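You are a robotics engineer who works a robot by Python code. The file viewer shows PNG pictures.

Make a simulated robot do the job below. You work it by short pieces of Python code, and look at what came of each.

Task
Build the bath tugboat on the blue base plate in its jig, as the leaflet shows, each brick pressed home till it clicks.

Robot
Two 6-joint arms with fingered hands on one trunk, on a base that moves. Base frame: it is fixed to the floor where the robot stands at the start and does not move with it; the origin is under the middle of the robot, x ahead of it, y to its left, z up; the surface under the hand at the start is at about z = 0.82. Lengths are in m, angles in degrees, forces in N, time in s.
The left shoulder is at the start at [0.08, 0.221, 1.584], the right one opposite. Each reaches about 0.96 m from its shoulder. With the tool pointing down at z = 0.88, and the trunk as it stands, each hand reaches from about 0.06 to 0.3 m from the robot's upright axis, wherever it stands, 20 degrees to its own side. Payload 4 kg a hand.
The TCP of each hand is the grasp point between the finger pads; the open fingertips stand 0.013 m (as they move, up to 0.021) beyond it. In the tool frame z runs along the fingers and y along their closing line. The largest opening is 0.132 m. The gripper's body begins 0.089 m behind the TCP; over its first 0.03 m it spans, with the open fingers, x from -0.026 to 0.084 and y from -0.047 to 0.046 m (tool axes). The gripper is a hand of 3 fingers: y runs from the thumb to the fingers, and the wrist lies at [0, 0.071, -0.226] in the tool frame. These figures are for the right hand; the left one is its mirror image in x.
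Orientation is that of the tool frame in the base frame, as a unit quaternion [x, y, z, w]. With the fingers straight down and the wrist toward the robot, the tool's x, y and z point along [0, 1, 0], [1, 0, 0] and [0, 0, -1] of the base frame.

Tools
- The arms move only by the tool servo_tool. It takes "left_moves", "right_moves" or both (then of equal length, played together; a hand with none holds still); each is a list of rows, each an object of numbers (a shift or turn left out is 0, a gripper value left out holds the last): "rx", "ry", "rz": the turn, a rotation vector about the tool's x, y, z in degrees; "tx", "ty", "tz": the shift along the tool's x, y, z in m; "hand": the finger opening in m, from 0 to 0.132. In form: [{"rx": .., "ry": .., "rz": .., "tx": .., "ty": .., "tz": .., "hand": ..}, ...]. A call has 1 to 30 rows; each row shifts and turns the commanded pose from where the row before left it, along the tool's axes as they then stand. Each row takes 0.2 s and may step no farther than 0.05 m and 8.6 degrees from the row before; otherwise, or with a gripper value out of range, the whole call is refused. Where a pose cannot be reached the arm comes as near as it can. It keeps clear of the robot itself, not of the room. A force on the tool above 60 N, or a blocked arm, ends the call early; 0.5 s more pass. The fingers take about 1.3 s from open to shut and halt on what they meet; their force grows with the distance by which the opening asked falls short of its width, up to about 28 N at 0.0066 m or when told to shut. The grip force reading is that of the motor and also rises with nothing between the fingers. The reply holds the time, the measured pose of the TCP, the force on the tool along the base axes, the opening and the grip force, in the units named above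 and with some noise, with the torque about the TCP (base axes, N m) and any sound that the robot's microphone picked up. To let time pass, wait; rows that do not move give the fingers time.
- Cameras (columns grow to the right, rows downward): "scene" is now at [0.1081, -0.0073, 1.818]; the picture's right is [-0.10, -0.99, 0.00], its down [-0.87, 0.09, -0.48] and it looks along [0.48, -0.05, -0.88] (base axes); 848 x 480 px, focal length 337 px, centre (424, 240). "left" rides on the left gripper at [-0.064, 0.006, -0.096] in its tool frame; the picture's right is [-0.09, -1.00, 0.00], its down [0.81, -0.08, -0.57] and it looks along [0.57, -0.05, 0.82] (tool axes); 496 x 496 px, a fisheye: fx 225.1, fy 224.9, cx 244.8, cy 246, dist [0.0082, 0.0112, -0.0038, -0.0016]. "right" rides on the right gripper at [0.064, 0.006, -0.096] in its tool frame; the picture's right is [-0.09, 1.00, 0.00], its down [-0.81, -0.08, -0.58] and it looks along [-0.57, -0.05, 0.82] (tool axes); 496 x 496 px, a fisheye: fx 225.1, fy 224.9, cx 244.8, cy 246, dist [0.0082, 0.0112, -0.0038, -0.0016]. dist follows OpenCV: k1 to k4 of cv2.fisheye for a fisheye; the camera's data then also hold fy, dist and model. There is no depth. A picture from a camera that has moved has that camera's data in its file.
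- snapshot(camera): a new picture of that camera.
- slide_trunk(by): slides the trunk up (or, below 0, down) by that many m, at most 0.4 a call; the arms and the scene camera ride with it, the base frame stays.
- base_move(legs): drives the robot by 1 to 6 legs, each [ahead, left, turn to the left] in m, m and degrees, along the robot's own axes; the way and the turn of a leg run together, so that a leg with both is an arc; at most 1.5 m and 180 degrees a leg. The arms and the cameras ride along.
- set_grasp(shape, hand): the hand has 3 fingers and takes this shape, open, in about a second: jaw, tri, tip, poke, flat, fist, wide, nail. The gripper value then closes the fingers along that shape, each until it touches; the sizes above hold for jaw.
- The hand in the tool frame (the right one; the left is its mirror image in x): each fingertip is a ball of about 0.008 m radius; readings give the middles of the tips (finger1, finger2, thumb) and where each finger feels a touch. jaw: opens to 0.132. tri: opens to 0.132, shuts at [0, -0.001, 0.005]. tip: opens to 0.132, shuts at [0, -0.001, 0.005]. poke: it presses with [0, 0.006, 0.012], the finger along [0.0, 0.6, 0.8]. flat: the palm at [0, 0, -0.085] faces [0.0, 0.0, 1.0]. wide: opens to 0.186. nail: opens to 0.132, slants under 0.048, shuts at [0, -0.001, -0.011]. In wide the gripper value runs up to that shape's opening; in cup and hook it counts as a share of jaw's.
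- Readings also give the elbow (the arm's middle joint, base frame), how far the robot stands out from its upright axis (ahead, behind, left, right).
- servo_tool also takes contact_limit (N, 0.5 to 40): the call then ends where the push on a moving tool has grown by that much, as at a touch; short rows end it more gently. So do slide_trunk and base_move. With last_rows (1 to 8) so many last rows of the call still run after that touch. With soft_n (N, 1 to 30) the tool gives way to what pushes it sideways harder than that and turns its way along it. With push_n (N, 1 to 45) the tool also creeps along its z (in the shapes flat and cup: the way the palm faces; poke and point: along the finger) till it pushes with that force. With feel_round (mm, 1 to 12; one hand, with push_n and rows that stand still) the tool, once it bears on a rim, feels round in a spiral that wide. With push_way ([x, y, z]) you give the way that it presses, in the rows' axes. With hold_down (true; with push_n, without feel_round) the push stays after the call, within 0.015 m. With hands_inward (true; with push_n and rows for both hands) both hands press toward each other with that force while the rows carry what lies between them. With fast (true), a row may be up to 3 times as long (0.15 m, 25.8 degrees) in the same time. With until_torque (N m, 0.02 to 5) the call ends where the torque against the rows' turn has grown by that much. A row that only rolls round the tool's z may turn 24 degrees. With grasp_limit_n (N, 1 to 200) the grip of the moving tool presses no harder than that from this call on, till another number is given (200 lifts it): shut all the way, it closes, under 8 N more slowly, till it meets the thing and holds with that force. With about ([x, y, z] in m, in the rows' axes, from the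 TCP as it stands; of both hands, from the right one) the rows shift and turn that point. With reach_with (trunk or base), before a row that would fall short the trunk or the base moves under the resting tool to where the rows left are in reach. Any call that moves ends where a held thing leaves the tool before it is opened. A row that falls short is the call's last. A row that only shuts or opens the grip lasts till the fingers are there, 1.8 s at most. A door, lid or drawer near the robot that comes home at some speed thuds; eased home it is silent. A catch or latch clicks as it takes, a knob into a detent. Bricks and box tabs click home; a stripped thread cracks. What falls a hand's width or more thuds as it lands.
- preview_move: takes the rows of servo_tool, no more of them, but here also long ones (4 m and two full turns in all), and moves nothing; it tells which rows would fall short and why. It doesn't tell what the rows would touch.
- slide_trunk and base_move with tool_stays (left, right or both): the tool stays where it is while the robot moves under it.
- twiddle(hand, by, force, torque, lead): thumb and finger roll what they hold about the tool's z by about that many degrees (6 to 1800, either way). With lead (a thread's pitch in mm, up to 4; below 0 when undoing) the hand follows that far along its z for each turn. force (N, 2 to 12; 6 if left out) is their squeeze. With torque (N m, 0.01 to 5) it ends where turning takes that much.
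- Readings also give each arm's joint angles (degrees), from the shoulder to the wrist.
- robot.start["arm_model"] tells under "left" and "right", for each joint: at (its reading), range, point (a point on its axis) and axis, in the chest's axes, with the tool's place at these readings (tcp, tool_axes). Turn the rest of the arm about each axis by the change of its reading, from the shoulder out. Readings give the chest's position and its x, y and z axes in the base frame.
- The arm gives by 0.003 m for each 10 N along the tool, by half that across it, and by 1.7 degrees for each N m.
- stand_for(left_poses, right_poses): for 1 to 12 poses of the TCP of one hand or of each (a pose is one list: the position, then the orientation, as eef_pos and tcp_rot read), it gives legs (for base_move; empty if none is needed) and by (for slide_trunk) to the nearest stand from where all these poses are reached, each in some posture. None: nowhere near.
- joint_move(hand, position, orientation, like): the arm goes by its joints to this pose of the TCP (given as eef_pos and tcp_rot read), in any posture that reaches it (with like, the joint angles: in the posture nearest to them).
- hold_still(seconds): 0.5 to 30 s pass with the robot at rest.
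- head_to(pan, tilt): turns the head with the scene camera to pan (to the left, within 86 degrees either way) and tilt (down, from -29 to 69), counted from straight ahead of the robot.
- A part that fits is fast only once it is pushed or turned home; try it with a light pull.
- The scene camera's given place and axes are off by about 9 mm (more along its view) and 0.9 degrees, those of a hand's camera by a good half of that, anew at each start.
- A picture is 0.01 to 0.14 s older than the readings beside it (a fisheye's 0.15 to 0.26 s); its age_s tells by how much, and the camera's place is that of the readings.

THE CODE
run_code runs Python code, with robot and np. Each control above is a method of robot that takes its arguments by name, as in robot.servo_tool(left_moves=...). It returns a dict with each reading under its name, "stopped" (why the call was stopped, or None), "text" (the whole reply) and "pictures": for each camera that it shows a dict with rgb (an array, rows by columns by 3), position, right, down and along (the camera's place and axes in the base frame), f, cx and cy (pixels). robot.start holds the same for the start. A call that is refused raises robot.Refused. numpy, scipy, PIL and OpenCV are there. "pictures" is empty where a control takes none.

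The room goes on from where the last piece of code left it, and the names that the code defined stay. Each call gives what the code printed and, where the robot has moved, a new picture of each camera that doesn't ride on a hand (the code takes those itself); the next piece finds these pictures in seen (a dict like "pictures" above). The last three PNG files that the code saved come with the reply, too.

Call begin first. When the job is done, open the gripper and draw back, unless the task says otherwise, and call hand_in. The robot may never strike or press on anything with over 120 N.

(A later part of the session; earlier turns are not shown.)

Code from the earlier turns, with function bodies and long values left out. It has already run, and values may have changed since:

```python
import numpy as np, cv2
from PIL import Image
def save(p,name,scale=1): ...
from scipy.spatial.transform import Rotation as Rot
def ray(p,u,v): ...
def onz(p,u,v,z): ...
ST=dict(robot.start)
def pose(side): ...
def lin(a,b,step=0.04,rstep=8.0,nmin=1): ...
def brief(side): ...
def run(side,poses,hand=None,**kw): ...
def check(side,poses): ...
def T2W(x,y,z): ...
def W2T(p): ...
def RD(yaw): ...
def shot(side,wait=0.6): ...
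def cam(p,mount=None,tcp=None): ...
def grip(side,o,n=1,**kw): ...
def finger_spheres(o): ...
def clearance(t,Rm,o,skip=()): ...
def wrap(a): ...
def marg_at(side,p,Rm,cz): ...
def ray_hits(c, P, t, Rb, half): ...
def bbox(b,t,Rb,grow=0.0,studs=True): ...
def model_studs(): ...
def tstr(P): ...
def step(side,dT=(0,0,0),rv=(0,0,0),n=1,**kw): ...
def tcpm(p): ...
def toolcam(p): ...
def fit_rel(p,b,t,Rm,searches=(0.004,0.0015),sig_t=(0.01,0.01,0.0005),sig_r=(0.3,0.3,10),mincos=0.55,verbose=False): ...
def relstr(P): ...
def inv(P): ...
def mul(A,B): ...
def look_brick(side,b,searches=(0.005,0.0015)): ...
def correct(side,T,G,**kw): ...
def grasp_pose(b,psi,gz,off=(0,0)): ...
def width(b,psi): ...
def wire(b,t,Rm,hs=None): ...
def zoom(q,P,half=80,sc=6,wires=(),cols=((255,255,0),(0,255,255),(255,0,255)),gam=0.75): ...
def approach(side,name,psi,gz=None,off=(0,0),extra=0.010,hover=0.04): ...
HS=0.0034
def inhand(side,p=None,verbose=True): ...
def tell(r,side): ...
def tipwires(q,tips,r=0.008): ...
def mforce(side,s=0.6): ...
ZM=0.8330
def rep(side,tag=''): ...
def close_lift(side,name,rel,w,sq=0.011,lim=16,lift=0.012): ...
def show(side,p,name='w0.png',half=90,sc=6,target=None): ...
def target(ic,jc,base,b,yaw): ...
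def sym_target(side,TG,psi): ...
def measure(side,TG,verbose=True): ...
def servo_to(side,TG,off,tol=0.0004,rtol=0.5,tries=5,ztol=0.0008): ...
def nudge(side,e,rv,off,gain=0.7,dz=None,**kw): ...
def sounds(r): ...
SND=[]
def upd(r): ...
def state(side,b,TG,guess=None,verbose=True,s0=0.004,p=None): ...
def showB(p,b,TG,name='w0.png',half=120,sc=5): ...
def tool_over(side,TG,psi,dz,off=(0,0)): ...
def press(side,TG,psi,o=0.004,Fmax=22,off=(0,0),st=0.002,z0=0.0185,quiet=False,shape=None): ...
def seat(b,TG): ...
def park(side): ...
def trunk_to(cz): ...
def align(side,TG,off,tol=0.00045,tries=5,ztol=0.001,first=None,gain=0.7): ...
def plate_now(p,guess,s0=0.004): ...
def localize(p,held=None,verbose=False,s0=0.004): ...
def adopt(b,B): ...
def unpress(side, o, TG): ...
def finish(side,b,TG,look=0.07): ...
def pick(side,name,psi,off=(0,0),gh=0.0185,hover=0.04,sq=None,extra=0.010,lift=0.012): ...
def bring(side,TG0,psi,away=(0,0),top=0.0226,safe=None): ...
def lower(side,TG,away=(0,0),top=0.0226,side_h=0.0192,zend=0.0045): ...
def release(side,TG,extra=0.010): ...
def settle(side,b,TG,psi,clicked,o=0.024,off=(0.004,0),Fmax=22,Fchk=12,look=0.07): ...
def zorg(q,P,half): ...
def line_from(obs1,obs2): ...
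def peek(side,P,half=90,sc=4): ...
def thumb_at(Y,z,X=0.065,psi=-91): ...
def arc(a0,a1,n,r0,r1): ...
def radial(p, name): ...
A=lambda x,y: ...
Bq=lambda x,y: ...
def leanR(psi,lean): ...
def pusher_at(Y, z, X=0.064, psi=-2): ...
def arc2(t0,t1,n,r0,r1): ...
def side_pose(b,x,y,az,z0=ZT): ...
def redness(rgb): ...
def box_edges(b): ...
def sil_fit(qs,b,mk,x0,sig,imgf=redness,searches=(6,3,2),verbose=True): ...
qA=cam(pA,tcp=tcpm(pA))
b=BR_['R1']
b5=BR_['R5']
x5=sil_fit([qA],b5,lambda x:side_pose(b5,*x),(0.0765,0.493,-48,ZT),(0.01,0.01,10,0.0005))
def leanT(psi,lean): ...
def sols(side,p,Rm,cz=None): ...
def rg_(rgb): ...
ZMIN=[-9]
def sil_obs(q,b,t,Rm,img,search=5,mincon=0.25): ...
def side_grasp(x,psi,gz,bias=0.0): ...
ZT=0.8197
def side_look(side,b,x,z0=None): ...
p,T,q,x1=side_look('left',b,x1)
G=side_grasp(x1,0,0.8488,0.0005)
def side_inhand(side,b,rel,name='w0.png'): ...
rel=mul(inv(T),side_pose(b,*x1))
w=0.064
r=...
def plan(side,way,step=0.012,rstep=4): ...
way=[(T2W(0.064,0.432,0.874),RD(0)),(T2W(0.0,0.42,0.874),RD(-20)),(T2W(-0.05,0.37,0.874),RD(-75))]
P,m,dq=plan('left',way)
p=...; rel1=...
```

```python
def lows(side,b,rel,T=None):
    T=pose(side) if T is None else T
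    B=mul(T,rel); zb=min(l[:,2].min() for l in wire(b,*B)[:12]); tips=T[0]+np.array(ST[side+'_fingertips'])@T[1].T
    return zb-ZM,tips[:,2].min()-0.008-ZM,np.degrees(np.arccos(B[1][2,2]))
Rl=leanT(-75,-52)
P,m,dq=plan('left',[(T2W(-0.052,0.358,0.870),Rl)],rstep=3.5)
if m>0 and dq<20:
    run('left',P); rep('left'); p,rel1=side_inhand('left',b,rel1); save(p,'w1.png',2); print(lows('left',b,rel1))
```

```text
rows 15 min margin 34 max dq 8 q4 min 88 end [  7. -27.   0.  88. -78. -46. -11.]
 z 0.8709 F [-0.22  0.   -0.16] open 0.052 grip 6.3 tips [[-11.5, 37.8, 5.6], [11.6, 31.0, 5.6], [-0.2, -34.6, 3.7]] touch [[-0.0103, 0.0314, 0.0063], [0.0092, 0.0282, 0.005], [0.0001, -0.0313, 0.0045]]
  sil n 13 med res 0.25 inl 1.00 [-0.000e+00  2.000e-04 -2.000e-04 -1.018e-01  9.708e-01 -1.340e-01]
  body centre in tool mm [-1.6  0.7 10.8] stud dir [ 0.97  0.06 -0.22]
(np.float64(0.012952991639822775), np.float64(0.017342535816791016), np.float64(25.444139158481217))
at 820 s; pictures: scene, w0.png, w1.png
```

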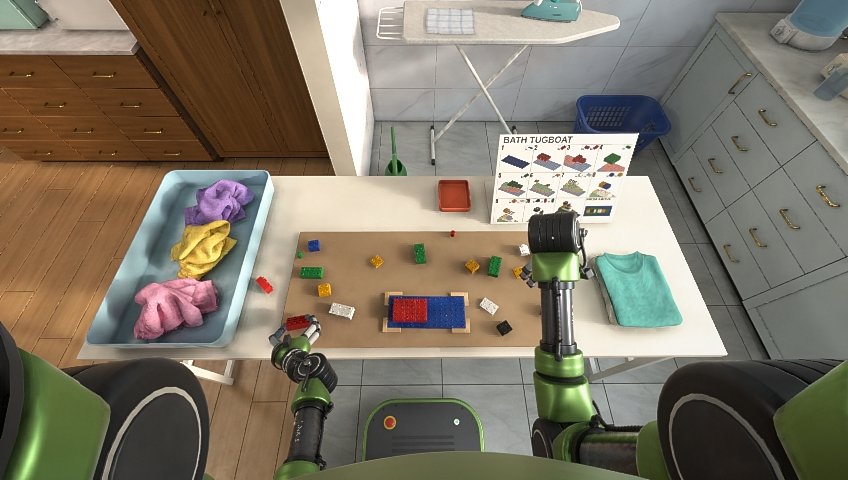

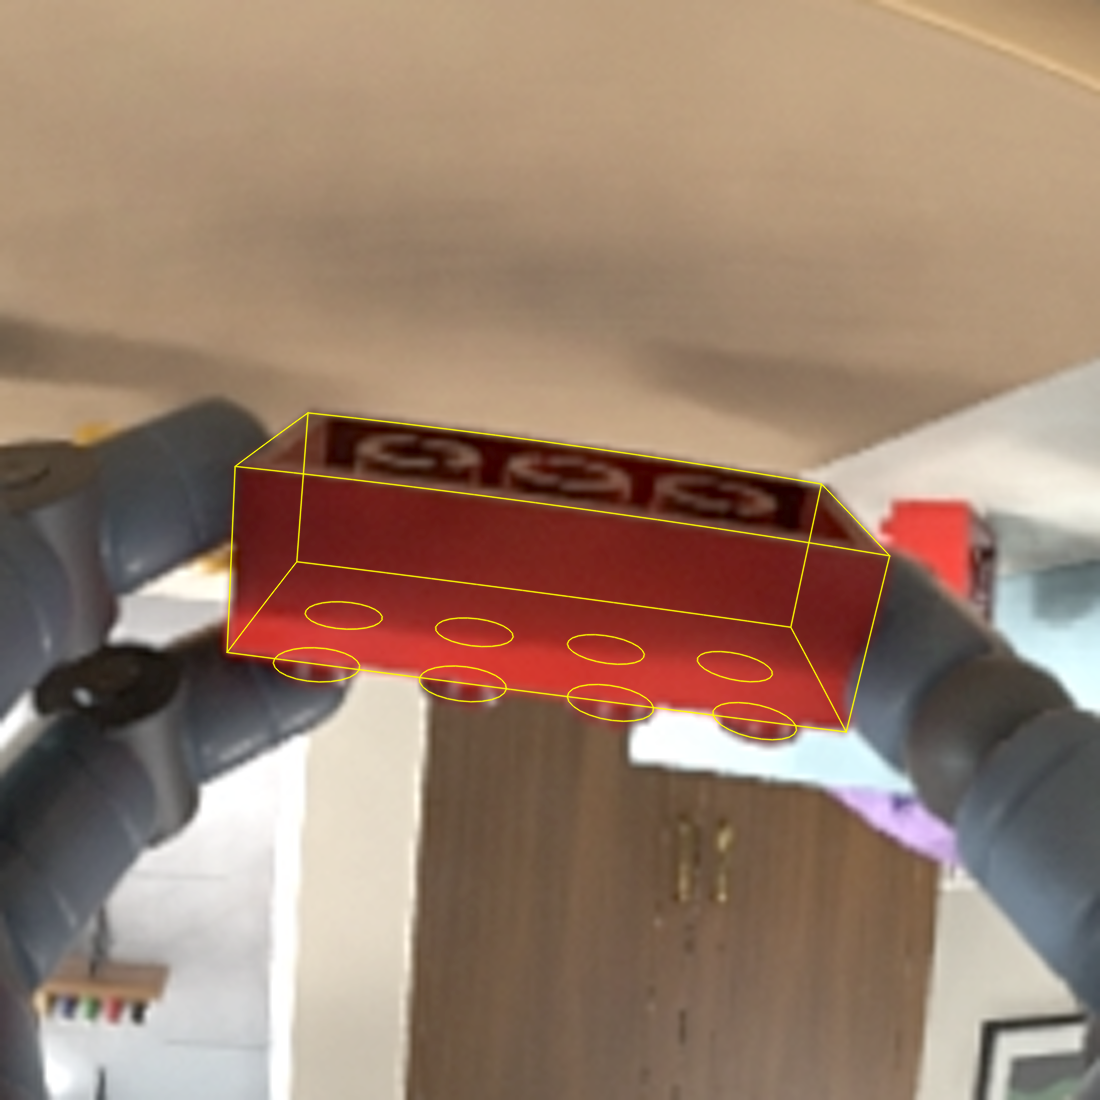

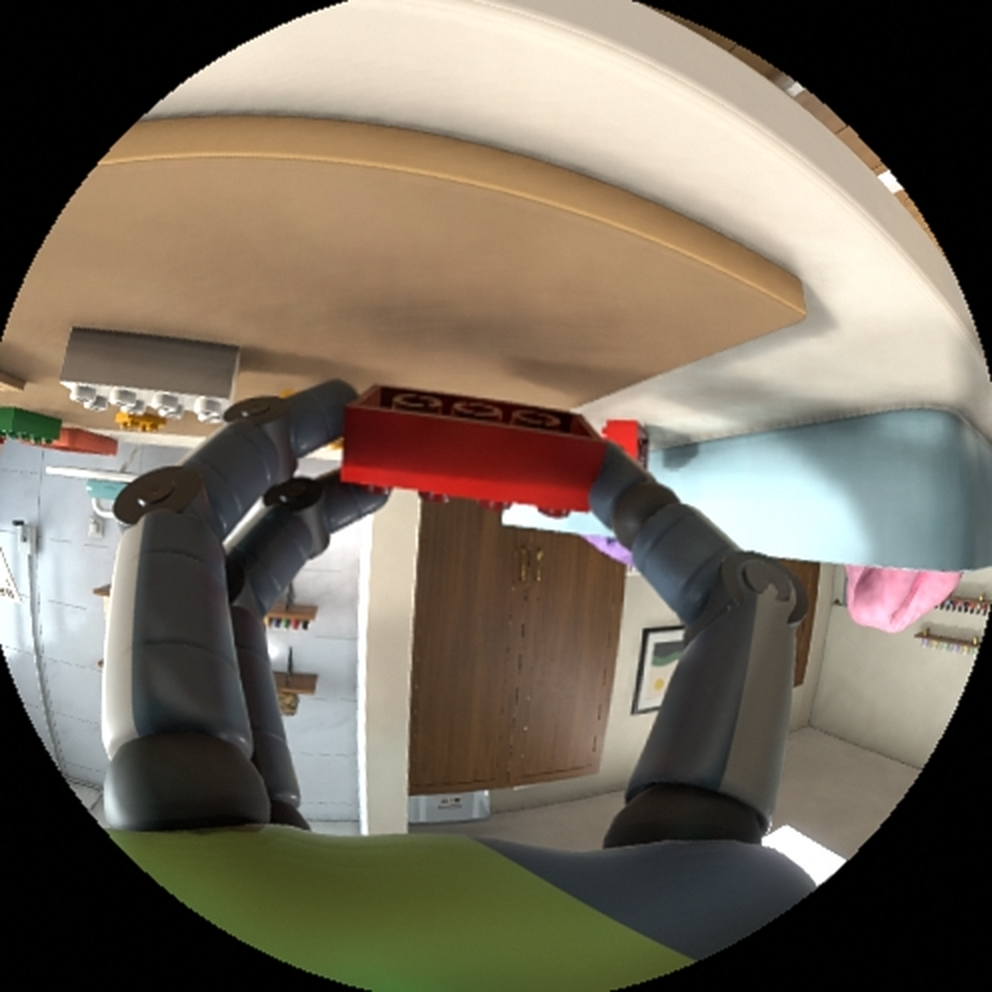

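```python
step('left',(0,0,-0.0115),n=5,contact_limit=3); rep('left'); print(lows('left',b,rel1))
grip('left',0.080,2); p=shot('left'); save(p,'w1.png',2)
step('left',(0,0,0.035),n=4)
P,m,dq=plan('left',[(T2W(-0.052,0.358,0.895),RD(-75))],0.02,6)
if m>0: run('left',P)
p=shot('left'); save(p,'w0.png',2)
```

```text
z 0.8591 F [-0.05  0.26  0.01] open 0.052 grip 6.0 tips [[-11.5, 37.8, 5.6], [11.6, 31.0, 5.6], [-0.2, -34.6, 3.7]] touch [[-0.0118, 0.0323, 0.0059], [0.0093, 0.0281, 0.0043], [-0.0001, -0.0311, 0.0037]]
(np.float64(0.0011529916398227424), np.float64(0.005542535816790983), np.float64(25.444139158481217))
rows 9 min margin 27 max dq 12 q4 min 94 end [ 11.  -9.   0.  94. -40. -88. -85.]
at 829 s; pictures: scene, w1.png, w0.png
```

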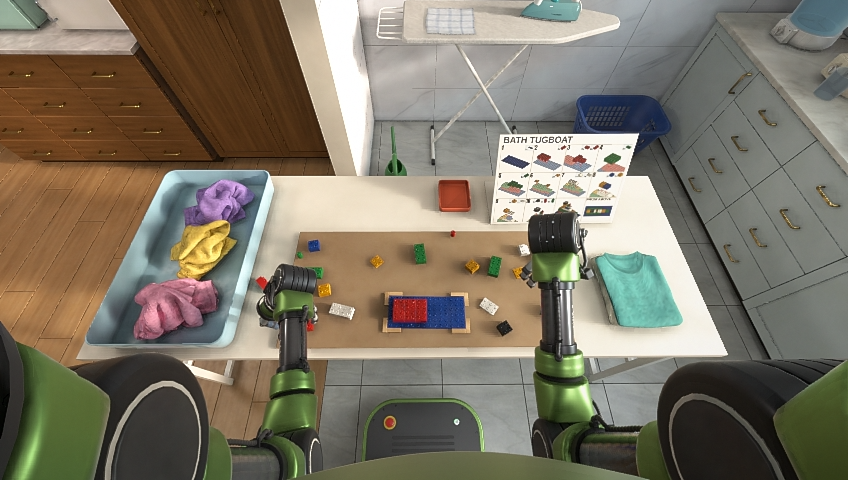

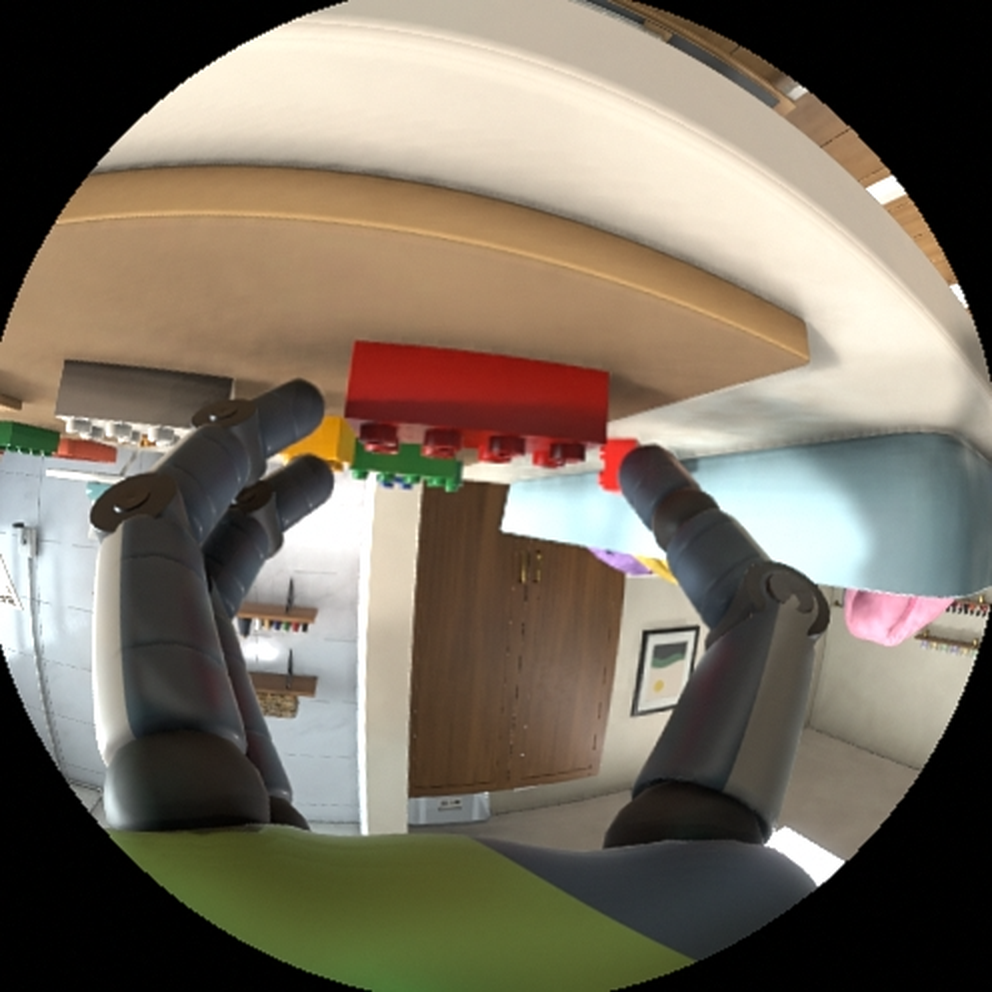

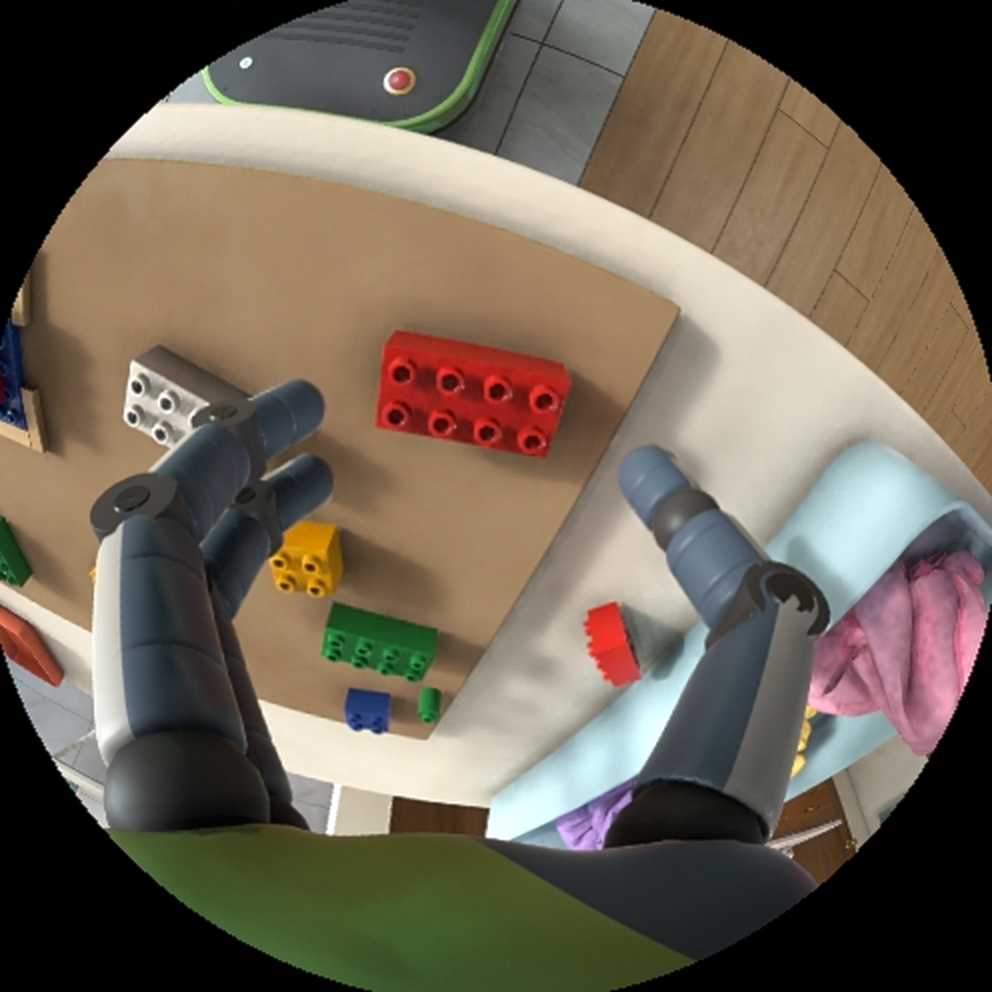

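```python
q=cam(p,tcp=tcpm(p))
def init_from(q,b,uvs,z=None):
    """uvs: picture places of two studs at the ends of the long axis' rows: (a1,a2,b1,b2)"""
    z=ZM+b['h']+HS if z is None else z
    P=np.array([W2T(onz(q,u,v,z)) for u,v in uvs]); c=P.mean(0); d=(P[2]+P[3])-(P[0]+P[1])
    b.update(x=c[0],y=c[1],z=z,yaw=np.degrees(np.arctan2(d[1],d[0])),on='mat'); print(b['n'],c.round(4),b['yaw'],np.linalg.norm(d)/2)
init_from(q,b,np.array([(402,373),(397,415),(544,399),(533,440)])/2)
look_brick('left',b); print(b)
p=pick('left','R1',-77,off=(0.0015,0),gh=0.0168); show('left',p)
```

```text
R1 [-0.048   0.3564  0.8556] 98.85493980623548 0.04763679708331819
  studs 8 res 0.13 in tool mm [ 1.71  2.59 40.12] yaw 6.84 tilt(x,y) [ 0.51 -0.11]
{'n': 'R1', 'nx': 4, 'ny': 2, 'kind': 'b', 'h': 0.0192, 'studs': array([[-0.024, -0.008,  0.   ],
       [-0.024,  0.008,  0.   ],
       [-0.008, -0.008,  0.   ],
       [-0.008,  0.008,  0.   ],
       [ 0.008, -0.008,  0.   ],
       [ 0.008,  0.008,  0.   ],
       [ 0.024, -0.008,  0.   ],
       [ 0.024,  0.008,  0.   ]]), 'x': np.float64(-0.0474656032703482), 'y': np.float64(0.3558816663577193), 'z': 0.8555999999999999, 'yaw': np.float64(98.41143052048497), 'on': 'mat', 'zseen': np.float64(0.8554982068532107)}
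clearance (np.float64(0.014635214016807185), 'W1')
  studs 8 res 0.07 in tool mm [-3.3   0.81 34.26] yaw -0.13 tilt(x,y) [-0.25  0.12]
  studs 8 res 0.16 in tool mm [-0.93 -0.67 14.04] yaw -0.01 tilt(x,y) [-0.26  0.09]
  studs 8 res 0.11 in tool mm [-0.82  0.29 -4.45] yaw -0.05 tilt(x,y) [ 0.25 -0.35]
  studs 8 res 0.11 in tool mm [-1.44  0.22 -5.42] yaw -0.19 tilt(x,y) [0.25 0.2 ]
grasp error mm [0.04 0.2  0.39] zseen 0.8550
held z 0.8625 F [ 0.19  0.07 -0.06] open 0.0533 grip 11.0 tips [[-12.1, 36.0, 5.7], [12.4, 34.7, 4.6], [-0.2, -34.5, 3.1]] touch [[-0.0125, 0.0323, 0.0047], [0.0118, 0.0323, 0.0048], [0.0004, -0.0312, 0.0025]]
  studs 8 res 0.12 in tool mm [-1.41  0.34 -5.69] yaw -0.22 tilt(x,y) [-0.25  1.08]
at 840 s; pictures: scene, w0.png
```

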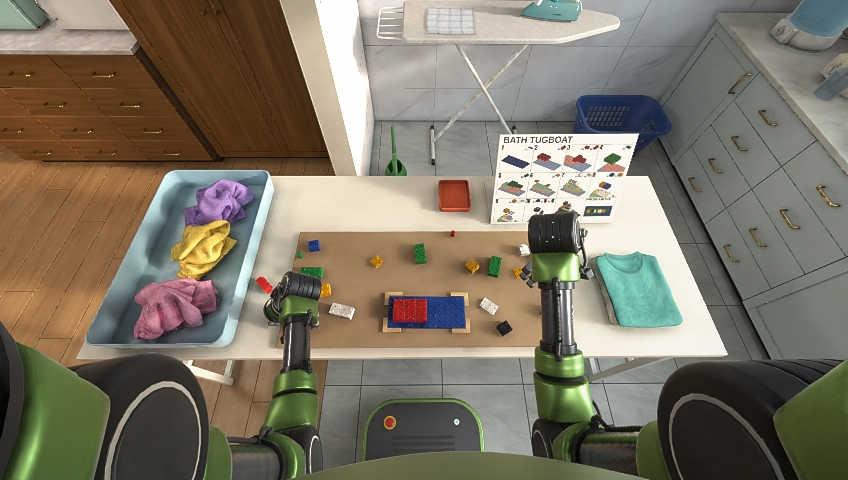

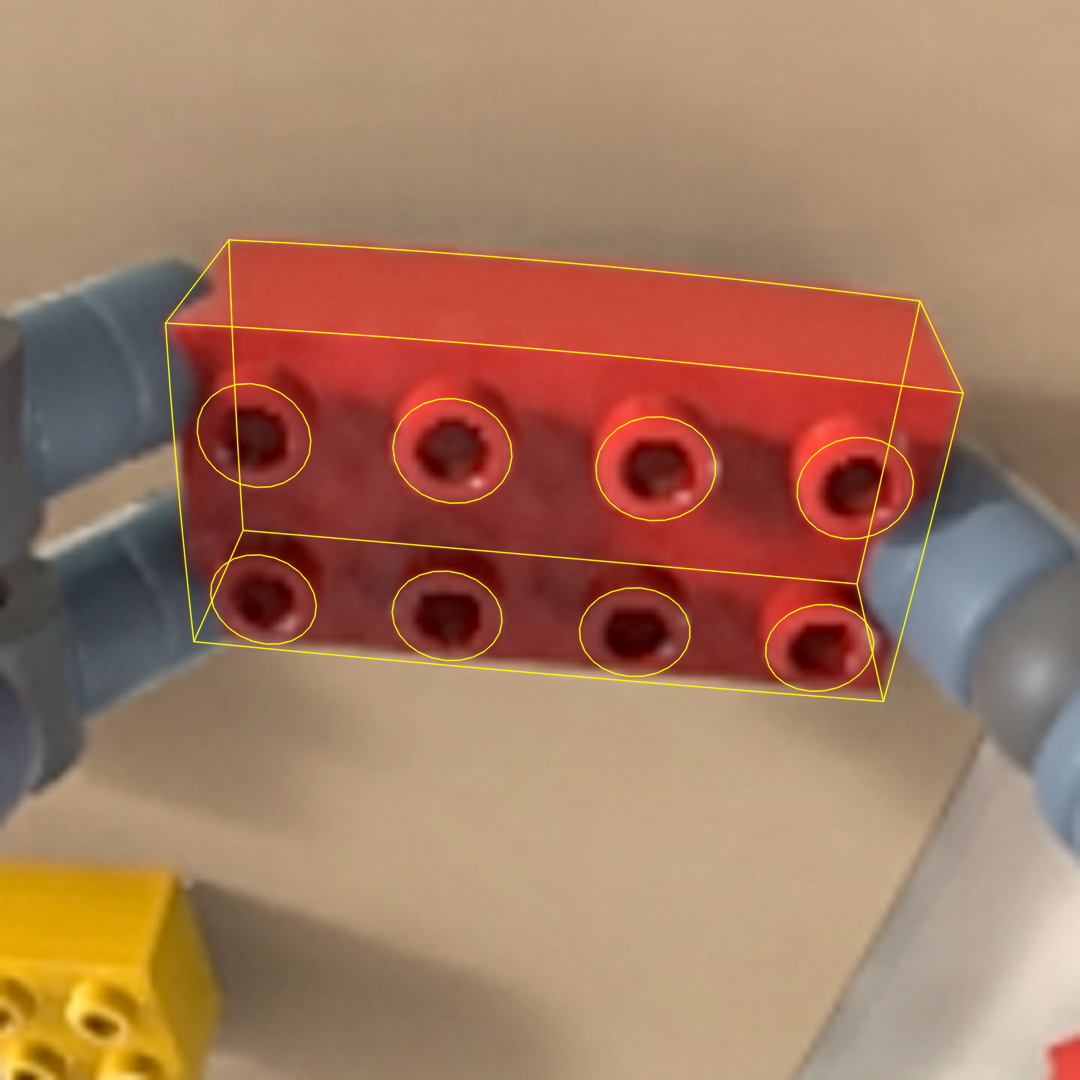

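```python
TG=bring('left',target(7.5,2.5,0,b,0),180,(0,-1)); brief('left')
m=lower('left',TG,(0,-1)); show('left',m[0],target=TG,half=120,sc=4)
```

```text
left t 845.7 p [ 0.6994 -0.1127  0.8927] yaw -160.8 z [-0.024 -0.01  -1.   ] F [0.4, 0.5, -0.1] open 0.0534 grip 11.7 q [-42.7, -1.3, 0.0, 86.7, -29.1, -58.1, -129.0] stopped None
  bottom err mm [ 0.62 -4.95 36.24] rot [-0.6   0.51 -0.15] | n 46 rel [-1.4  0.2 -5.9] F [0.03, 0.01, 0.19] grip 11.2
  bottom err mm [ 0.3  -2.   25.24] rot [-0.49  0.62 -0.09] | n 44 rel [-1.4  0.2 -5.9] F [-0.07, -0.21, -0.37] grip 10.9
  bottom err mm [ 1.19 -2.25 15.48] rot [-0.52  0.17 -0.07] | n 37 rel [-1.4  0.2 -5.9] F [0.21, 0.15, -0.3] grip 11.4
  bottom err mm [ 0.12 -1.74 14.91] rot [-0.51  0.11 -0.07] | n 37 rel [-1.4  0.2 -5.9] F [-0.51, 0.22, 0.05] grip 11.3
  bottom err mm [-0.05 -1.05 13.3 ] rot [-0.55  0.14 -0.06] | n 37 rel [-1.5  0.2 -5.9] F [0.0, -0.38, -0.07] grip 11.2
  bottom err mm [ 0.43 -1.19 10.46] rot [-0.57  0.15 -0.05] | n 35 rel [-1.5  0.2 -5.9] F [-0.25, -0.28, -0.52] grip 11.0
  bottom err mm [-0.4   0.11  6.71] rot [-0.99  0.26  0.01] | n 31 rel [-1.4  0.2 -5.8] F [0.53, -0.92, 0.02] grip 11.0
  bottom err mm [-1.13  0.35  5.27] rot [0.19 0.17 0.04] | n 32 rel [-1.5  0.2 -5.9] F [0.17, 0.19, -0.14] grip 11.4
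  bottom err mm [ 0.44 -0.54  4.21] rot [0.18 0.14 0.05] | n 34 rel [-1.5  0.2 -5.9] F [-0.06, 0.23, -0.06] grip 11.5
at 859 s; pictures: scene, w0.png
```

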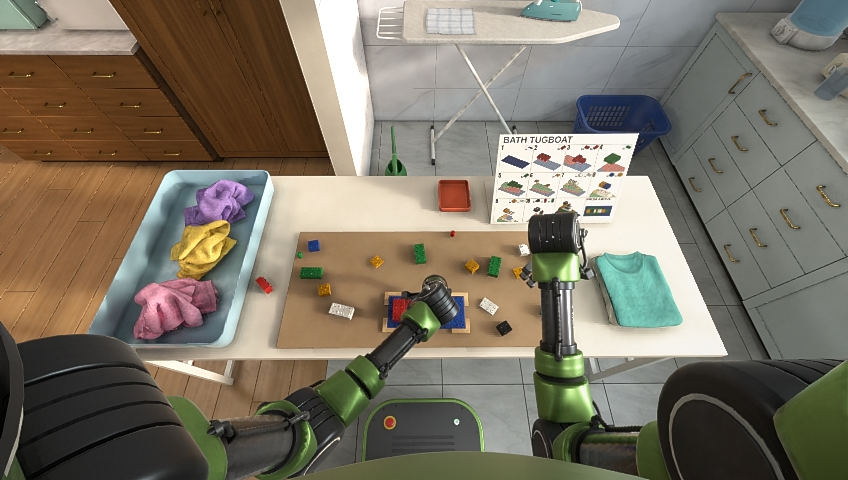

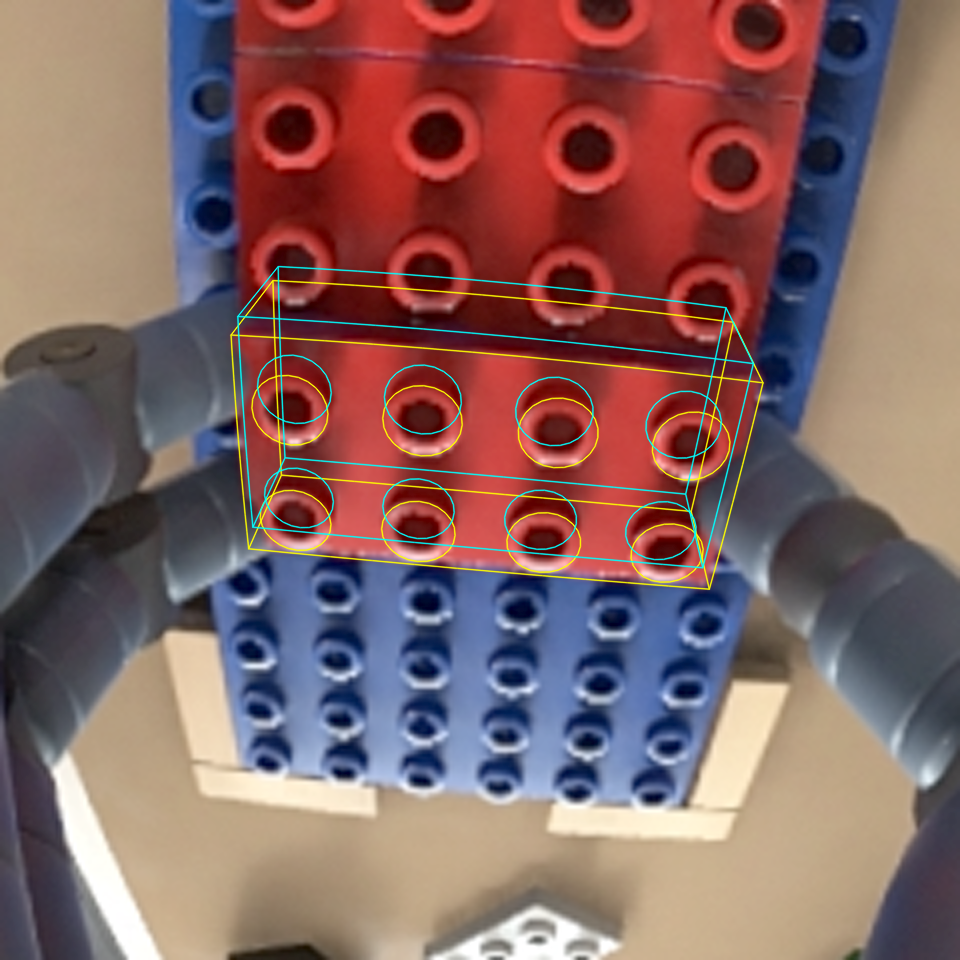

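```python
ck,p,e,rv=release('left',TG); print('click on release',ck)
if np.abs(e[:2]).max()<0.0012 and np.abs(rv).max()<4: settle('left',b,TG,180,ck)
else: showB(p,b,TG)
print(SND[-4:])
```

```text
R1 top err mm [ 0.07 -0.09  4.1 ] rot [ 0.56  0.33 -0.02] | studs 8 res 0.05 nloc 35
click on release False
  SOUND ['heard: click']
  press: click True F [0.06, 1.37, 17.88] tips [[-11.7, 20.0, 5.0], [11.9, 20.0, 5.1], [0.0, -24.2, 4.9]]
  R1 top err mm [-0.03  0.15  0.39] rot [ 0.43 -0.03 -0.04] | studs 8 res 0.06 nloc 55
  plate offset mm [-0.4  0.6  0.2]
  ==> R1 clicked
[(536.6, ['heard: click']), (665.9, ['heard: click']), (713.8, ['heard: click']), (873.1, ['heard: click'])]
at 879 s; pictures: scene, w0.png
```

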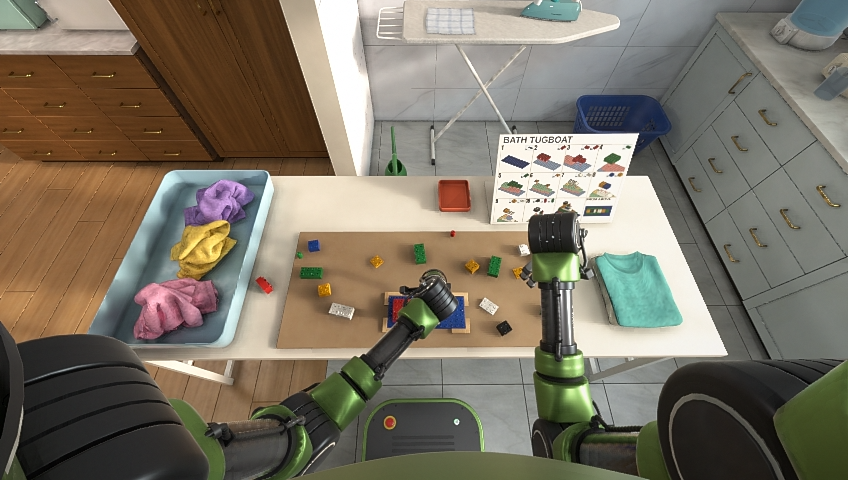

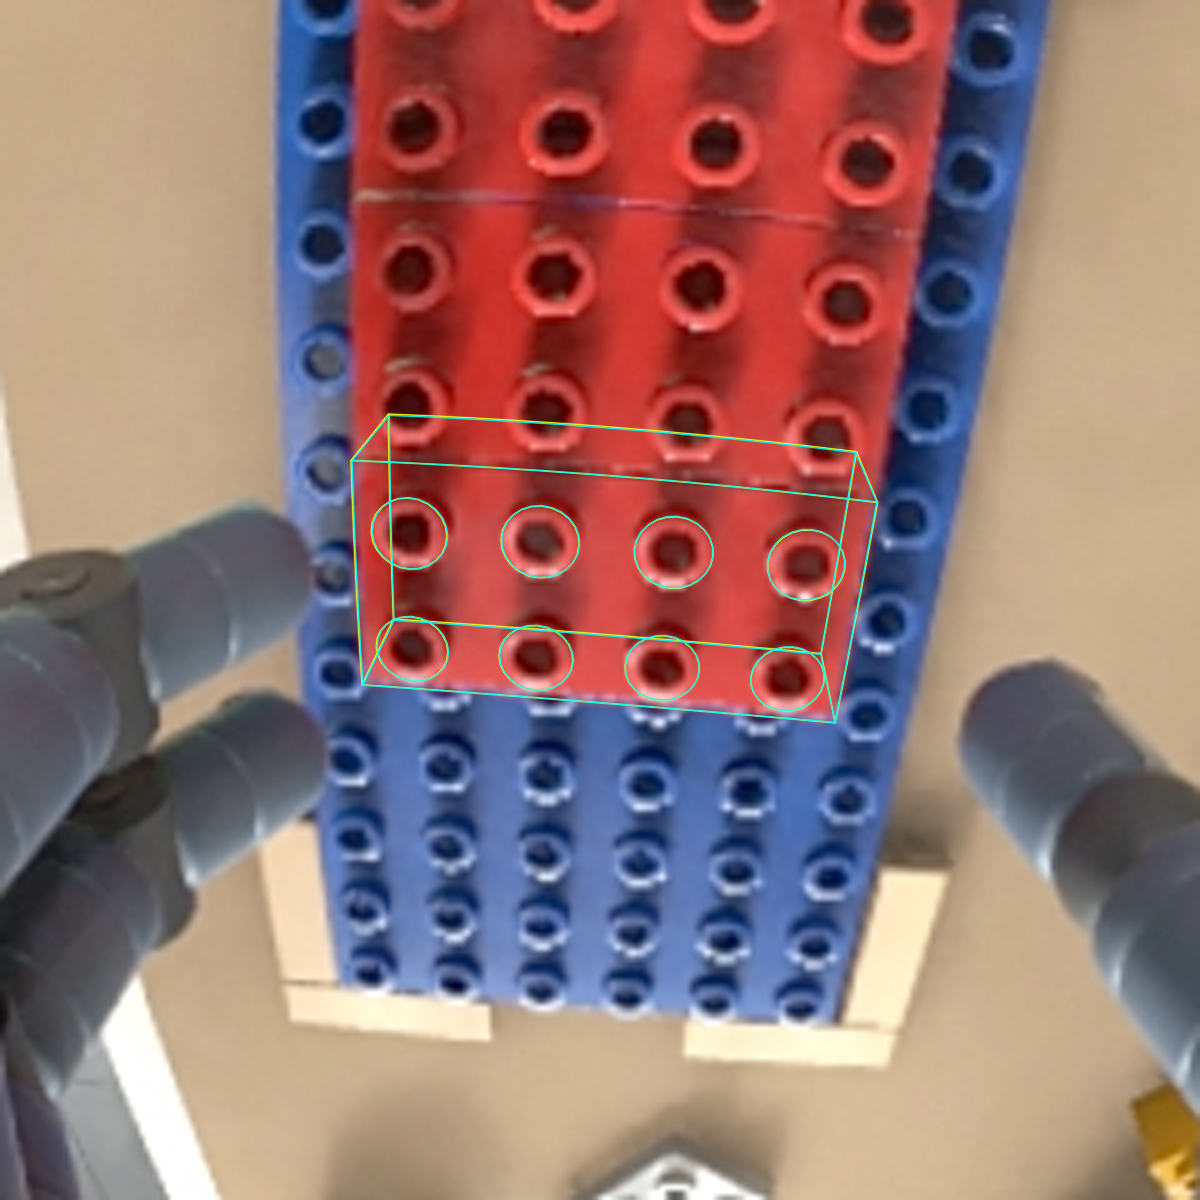

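```python
step('left',(0,0,0.04),n=2)
P,m,dq=plan('left',[(T2W(0.0,0.25,0.94),RD(-135)),(T2W(0.07,0.45,0.935),RD(-125))],0.03,7)
if m>0: run('left',P,hand=0.058)
pC=shot('left'); save(pC,'w0.png',2); qC=cam(pC,tcp=tcpm(pC)); ZMIN[0]=-9
x5=sil_fit([qC],b5,lambda x:side_pose(b5,*x),(*x5[:3],ZT),(0.01,0.01,10,0.0003),imgf=rg_)
Image.fromarray(zoom(qC,T2W(0.077,0.49,0.84),60,8,[wire(b5,*side_pose(b5,*x5))])).save('w1.png')
for uv in ((150,530),(500,553),(700,562)): print('tub base',W2T(onz(qA,uv[0]/2,uv[1]/2,ZT)))
for uv in ((50,590),(500,657),(700,648)): print('tub rim',W2T(onz(qA,uv[0]/2,uv[1]/2,0.897)))
```

```text
rows 17 min margin 29 max dq 5 q4 min 86 end [  23.    5.    0.   86.  -23.  -57. -143.]
  sil n 69 med res 0.37 inl 0.71 [  0.0853   0.4925 -43.1811   0.8096]
tub base [0.28758246 0.55543728 0.8197    ]
tub base [0.04576725 0.55025911 0.8197    ]
tub base [-0.08358031  0.55336401  0.8197    ]
tub rim [0.32135383 0.54416042 0.897     ]
tub rim [0.0476742  0.54236287 0.897     ]
tub rim [-0.04876941  0.53799222  0.897     ]
at 884 s; pictures: scene, w0.png, w1.png
```

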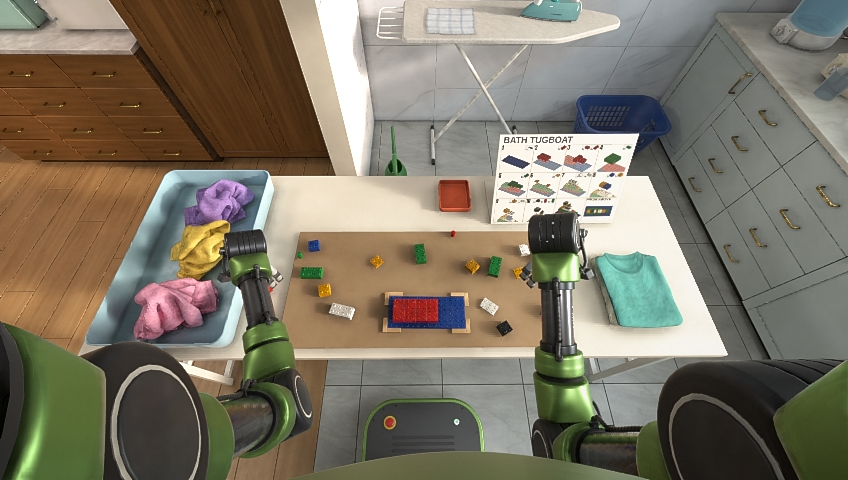

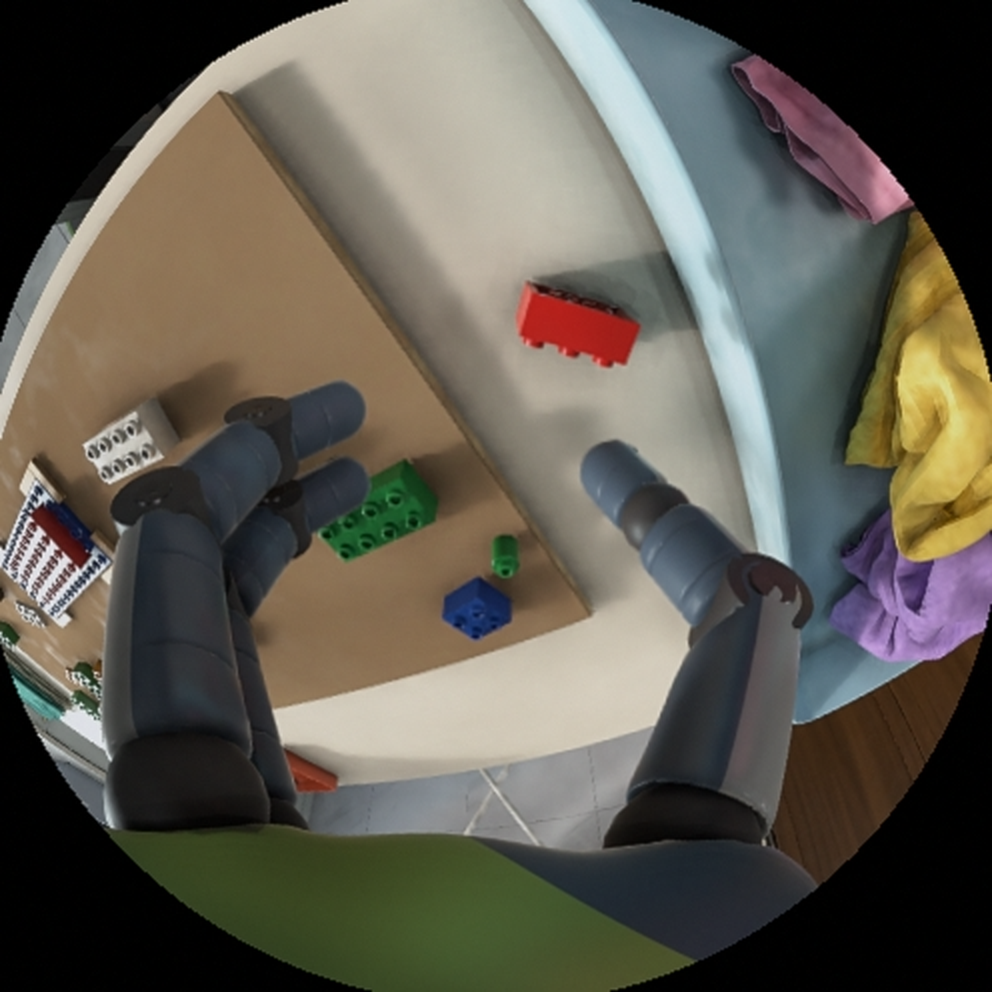

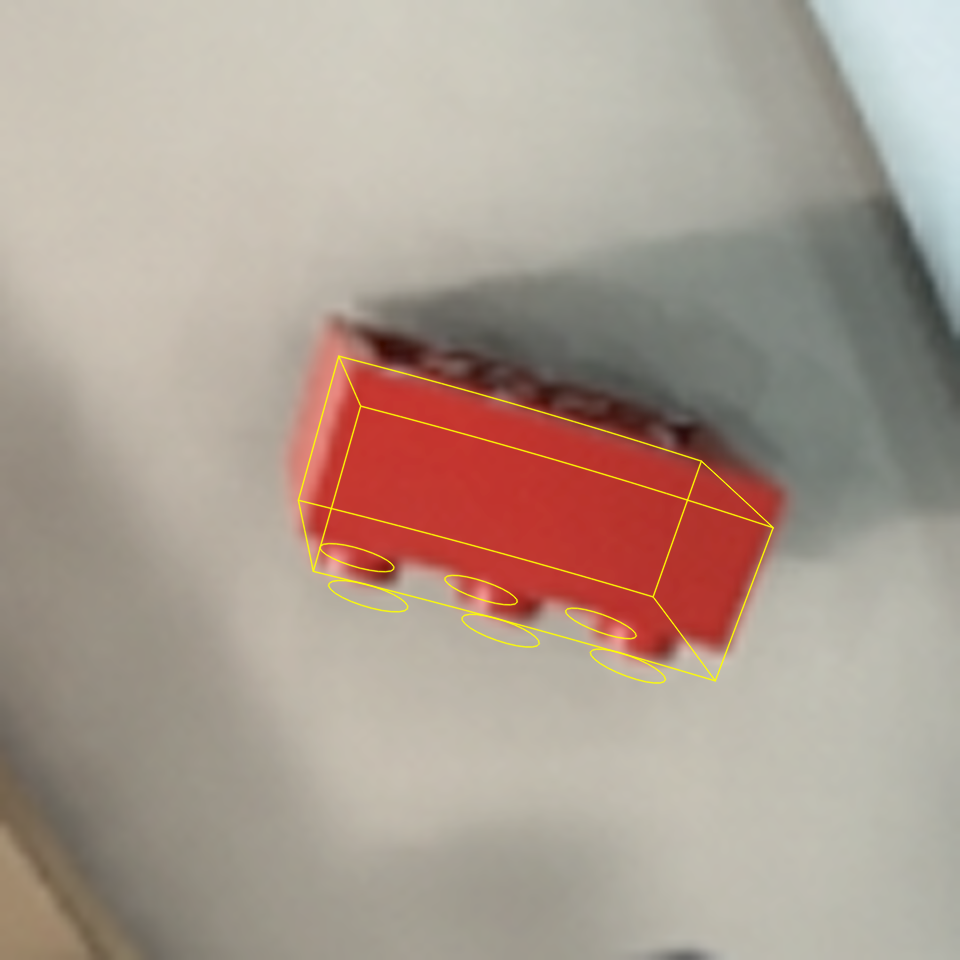

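```python
def side_look(side,b,x):
    p=shot(side); T=tcpm(p); q=cam(p,tcp=T)
    x=sil_fit([q],b,lambda x:side_pose(b,*x,ZT),x[:3],(0.01,0.01,10),imgf=rg_); return p,T,q,x
x5=sil_fit([qC],b5,lambda x:side_pose(b5,*x,ZT),(0.0774,0.4918,-43.5),(0.01,0.01,10),imgf=rg_)
Image.fromarray(zoom(qC,T2W(0.077,0.49,0.84),60,8,[wire(b5,*side_pose(b5,*x5))])).save('w1.png')
qt=toolcam(pC)
def onx(q,u,v,x):
    P=onz(q,u,v,0.0); d=P-q['position']; return q['position']+d*(x-q['position'][0])/d[0]
def dirv(q,u,v):
    d=np.array(ray(q,u,v)); return d if d.ndim==1 else d[1]
for uv in ((612,472),(650,515),(765,600),(690,830)):
    d=dirv(qt,uv[0]/2,uv[1]/2)
    for x in (0,-0.01): print(uv,x,((qt['position']+d*(x-qt['position'][0])/d[0])*1000).round(1))
for uv in ((812,600),(790,720),(800,650)):
    d=dirv(qt,uv[0]/2,uv[1]/2)
    for x in (0,-0.005): print('outer',uv,x,((qt['position']+d*(x-qt['position'][0])/d[0])*1000).round(1))
for uv in ((575,0),(690,200),(760,380),(790,540)): print('rim inner',W2T(onz(qC,uv[0]/2,uv[1]/2,0.897)))
for uv in ((528,0),(665,240),(720,380),(752,540)): print('band outer at table',W2T(onz(qC,uv[0]/2,uv[1]/2,ZT)),'at rim',W2T(onz(qC,uv[0]/2,uv[1]/2,0.897)))
print(W2T(qC['position']))
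```

```text
sil n 54 med res 0.28 inl 0.80 [  0.0784   0.494  -45.9393]
(612, 472) 0 [  0.  -38.5   4. ]
(612, 472) -0.01 [-10.  -32.1 -12.5]
(650, 515) 0 [ -0.  -44.3 -14.5]
(650, 515) -0.01 [-10.  -36.9 -28. ]
(765, 600) 0 [  0.  -64.9 -42.5]
(765, 600) -0.01 [-10.  -54.2 -51.5]
(690, 830) 0 [ -0.  -32.6 -86.7]
(690, 830) -0.01 [-10.  -27.2 -88.5]
outer (812, 600) 0 [  0.  -79.6 -43.1]
outer (812, 600) -0.005 [ -5.  -73.  -47.5]
outer (790, 720) 0 [  0.  -57.3 -71.5]
outer (790, 720) -0.005 [ -5.  -52.6 -73.6]
outer (800, 650) 0 [  0.  -67.6 -56.6]
outer (800, 650) -0.005 [ -5.  -62.  -59.9]
rim inner [-0.02792552  0.53877502  0.897     ]
rim inner [0.04119142 0.54026436 0.897     ]
rim inner [0.108314   0.54465006 0.897     ]
rim inner [0.19771212 0.5474353  0.897     ]
band outer at table [-0.06387376  0.55071821  0.8197    ] at rim [-0.0331789   0.52694698  0.897     ]
band outer at table [0.06621783 0.55174773 0.8197    ] at rim [0.04960983 0.52760215 0.897     ]
band outer at table [0.14766207 0.55466362 0.8197    ] at rim [0.10143997 0.52945779 0.897     ]
band outer at table [0.27936046 0.55194283 0.8197    ] at rim [0.18525126 0.52772631 0.897     ]
[0.02054278 0.48534294 1.03228926]
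at 884 s; pictures: w1.png
```

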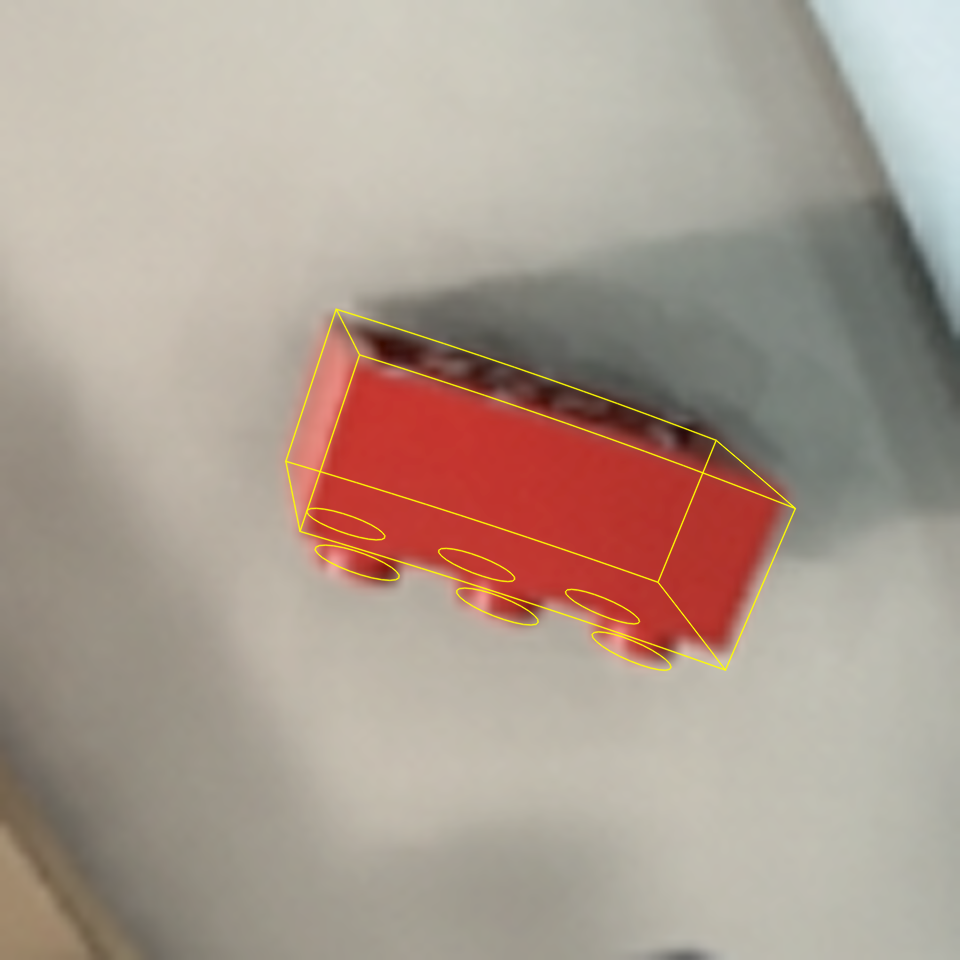

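```python
def side_grasp2(x,lean,h,bias=0.0015):
    Rm=leanT(x[2]-90,lean); a=np.radians(x[2])
    c=T2W(x[0]+bias*np.cos(a),x[1]+bias*np.sin(a),ZT+h)
    return c-Rm[:,2]*0.005,Rm
G=side_grasp2(x5,18,0.019); print(sols('left',*G),sols('left',*G,cz=1.54),W2T(G[0]+G[1]@[0,-0.056,-0.05]))
G=side_grasp2(x5,18,0.085); P,m,dq=plan('left',[G],0.015,6)
if m>0: run('left',P)
p,T,q,x5=side_look('left',b5,x5)
G=side_grasp2(x5,18,0.052); correct('left',T,G,step=0.006,contact_limit=3); brief('left')
p,T,q,x5=side_look('left',b5,x5)
Image.fromarray(zoom(q,T2W(0.077,0.49,0.84),70,7,[wire(b5,*side_pose(b5,*x5,ZT))])).save('w1.png'); save(p,'w0.png',2)
```

```text
[(33, [21.0, 18.0, 0.0, 51.0, -43.0, -43.0, -139.0]), (27, [21.0, 18.0, 0.0, 51.0, 137.0, 43.0, 41.0])] [(29, [21.0, 16.0, 0.0, 58.0, -40.0, -46.0, -143.0]), (24, [21.0, 16.0, 0.0, 58.0, 140.0, 46.0, 37.0])] [0.13149226 0.51962196 0.89100811]
rows 4 min margin 22 max dq 5 q4 min 70 end [  21.   13.    0.   70.  -35.  -53. -150.]
  sil n 69 med res 0.41 inl 0.67 [  0.0804   0.4914 -43.5865]
left t 888.4 p [0.6083 0.3977 0.8769] yaw -114.4 z [-0.284  0.128 -0.95 ] F [-0.5, -0.3, 0.2] open 0.0572 grip 0.1 q [20.4, 14.4, 0.0, 62.5, -39.2, -50.3, -143.3] stopped None
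  sil n 63 med res 0.45 inl 0.54 [  0.0793   0.4925 -43.5264]
at 889 s; pictures: scene, w1.png, w0.png
```

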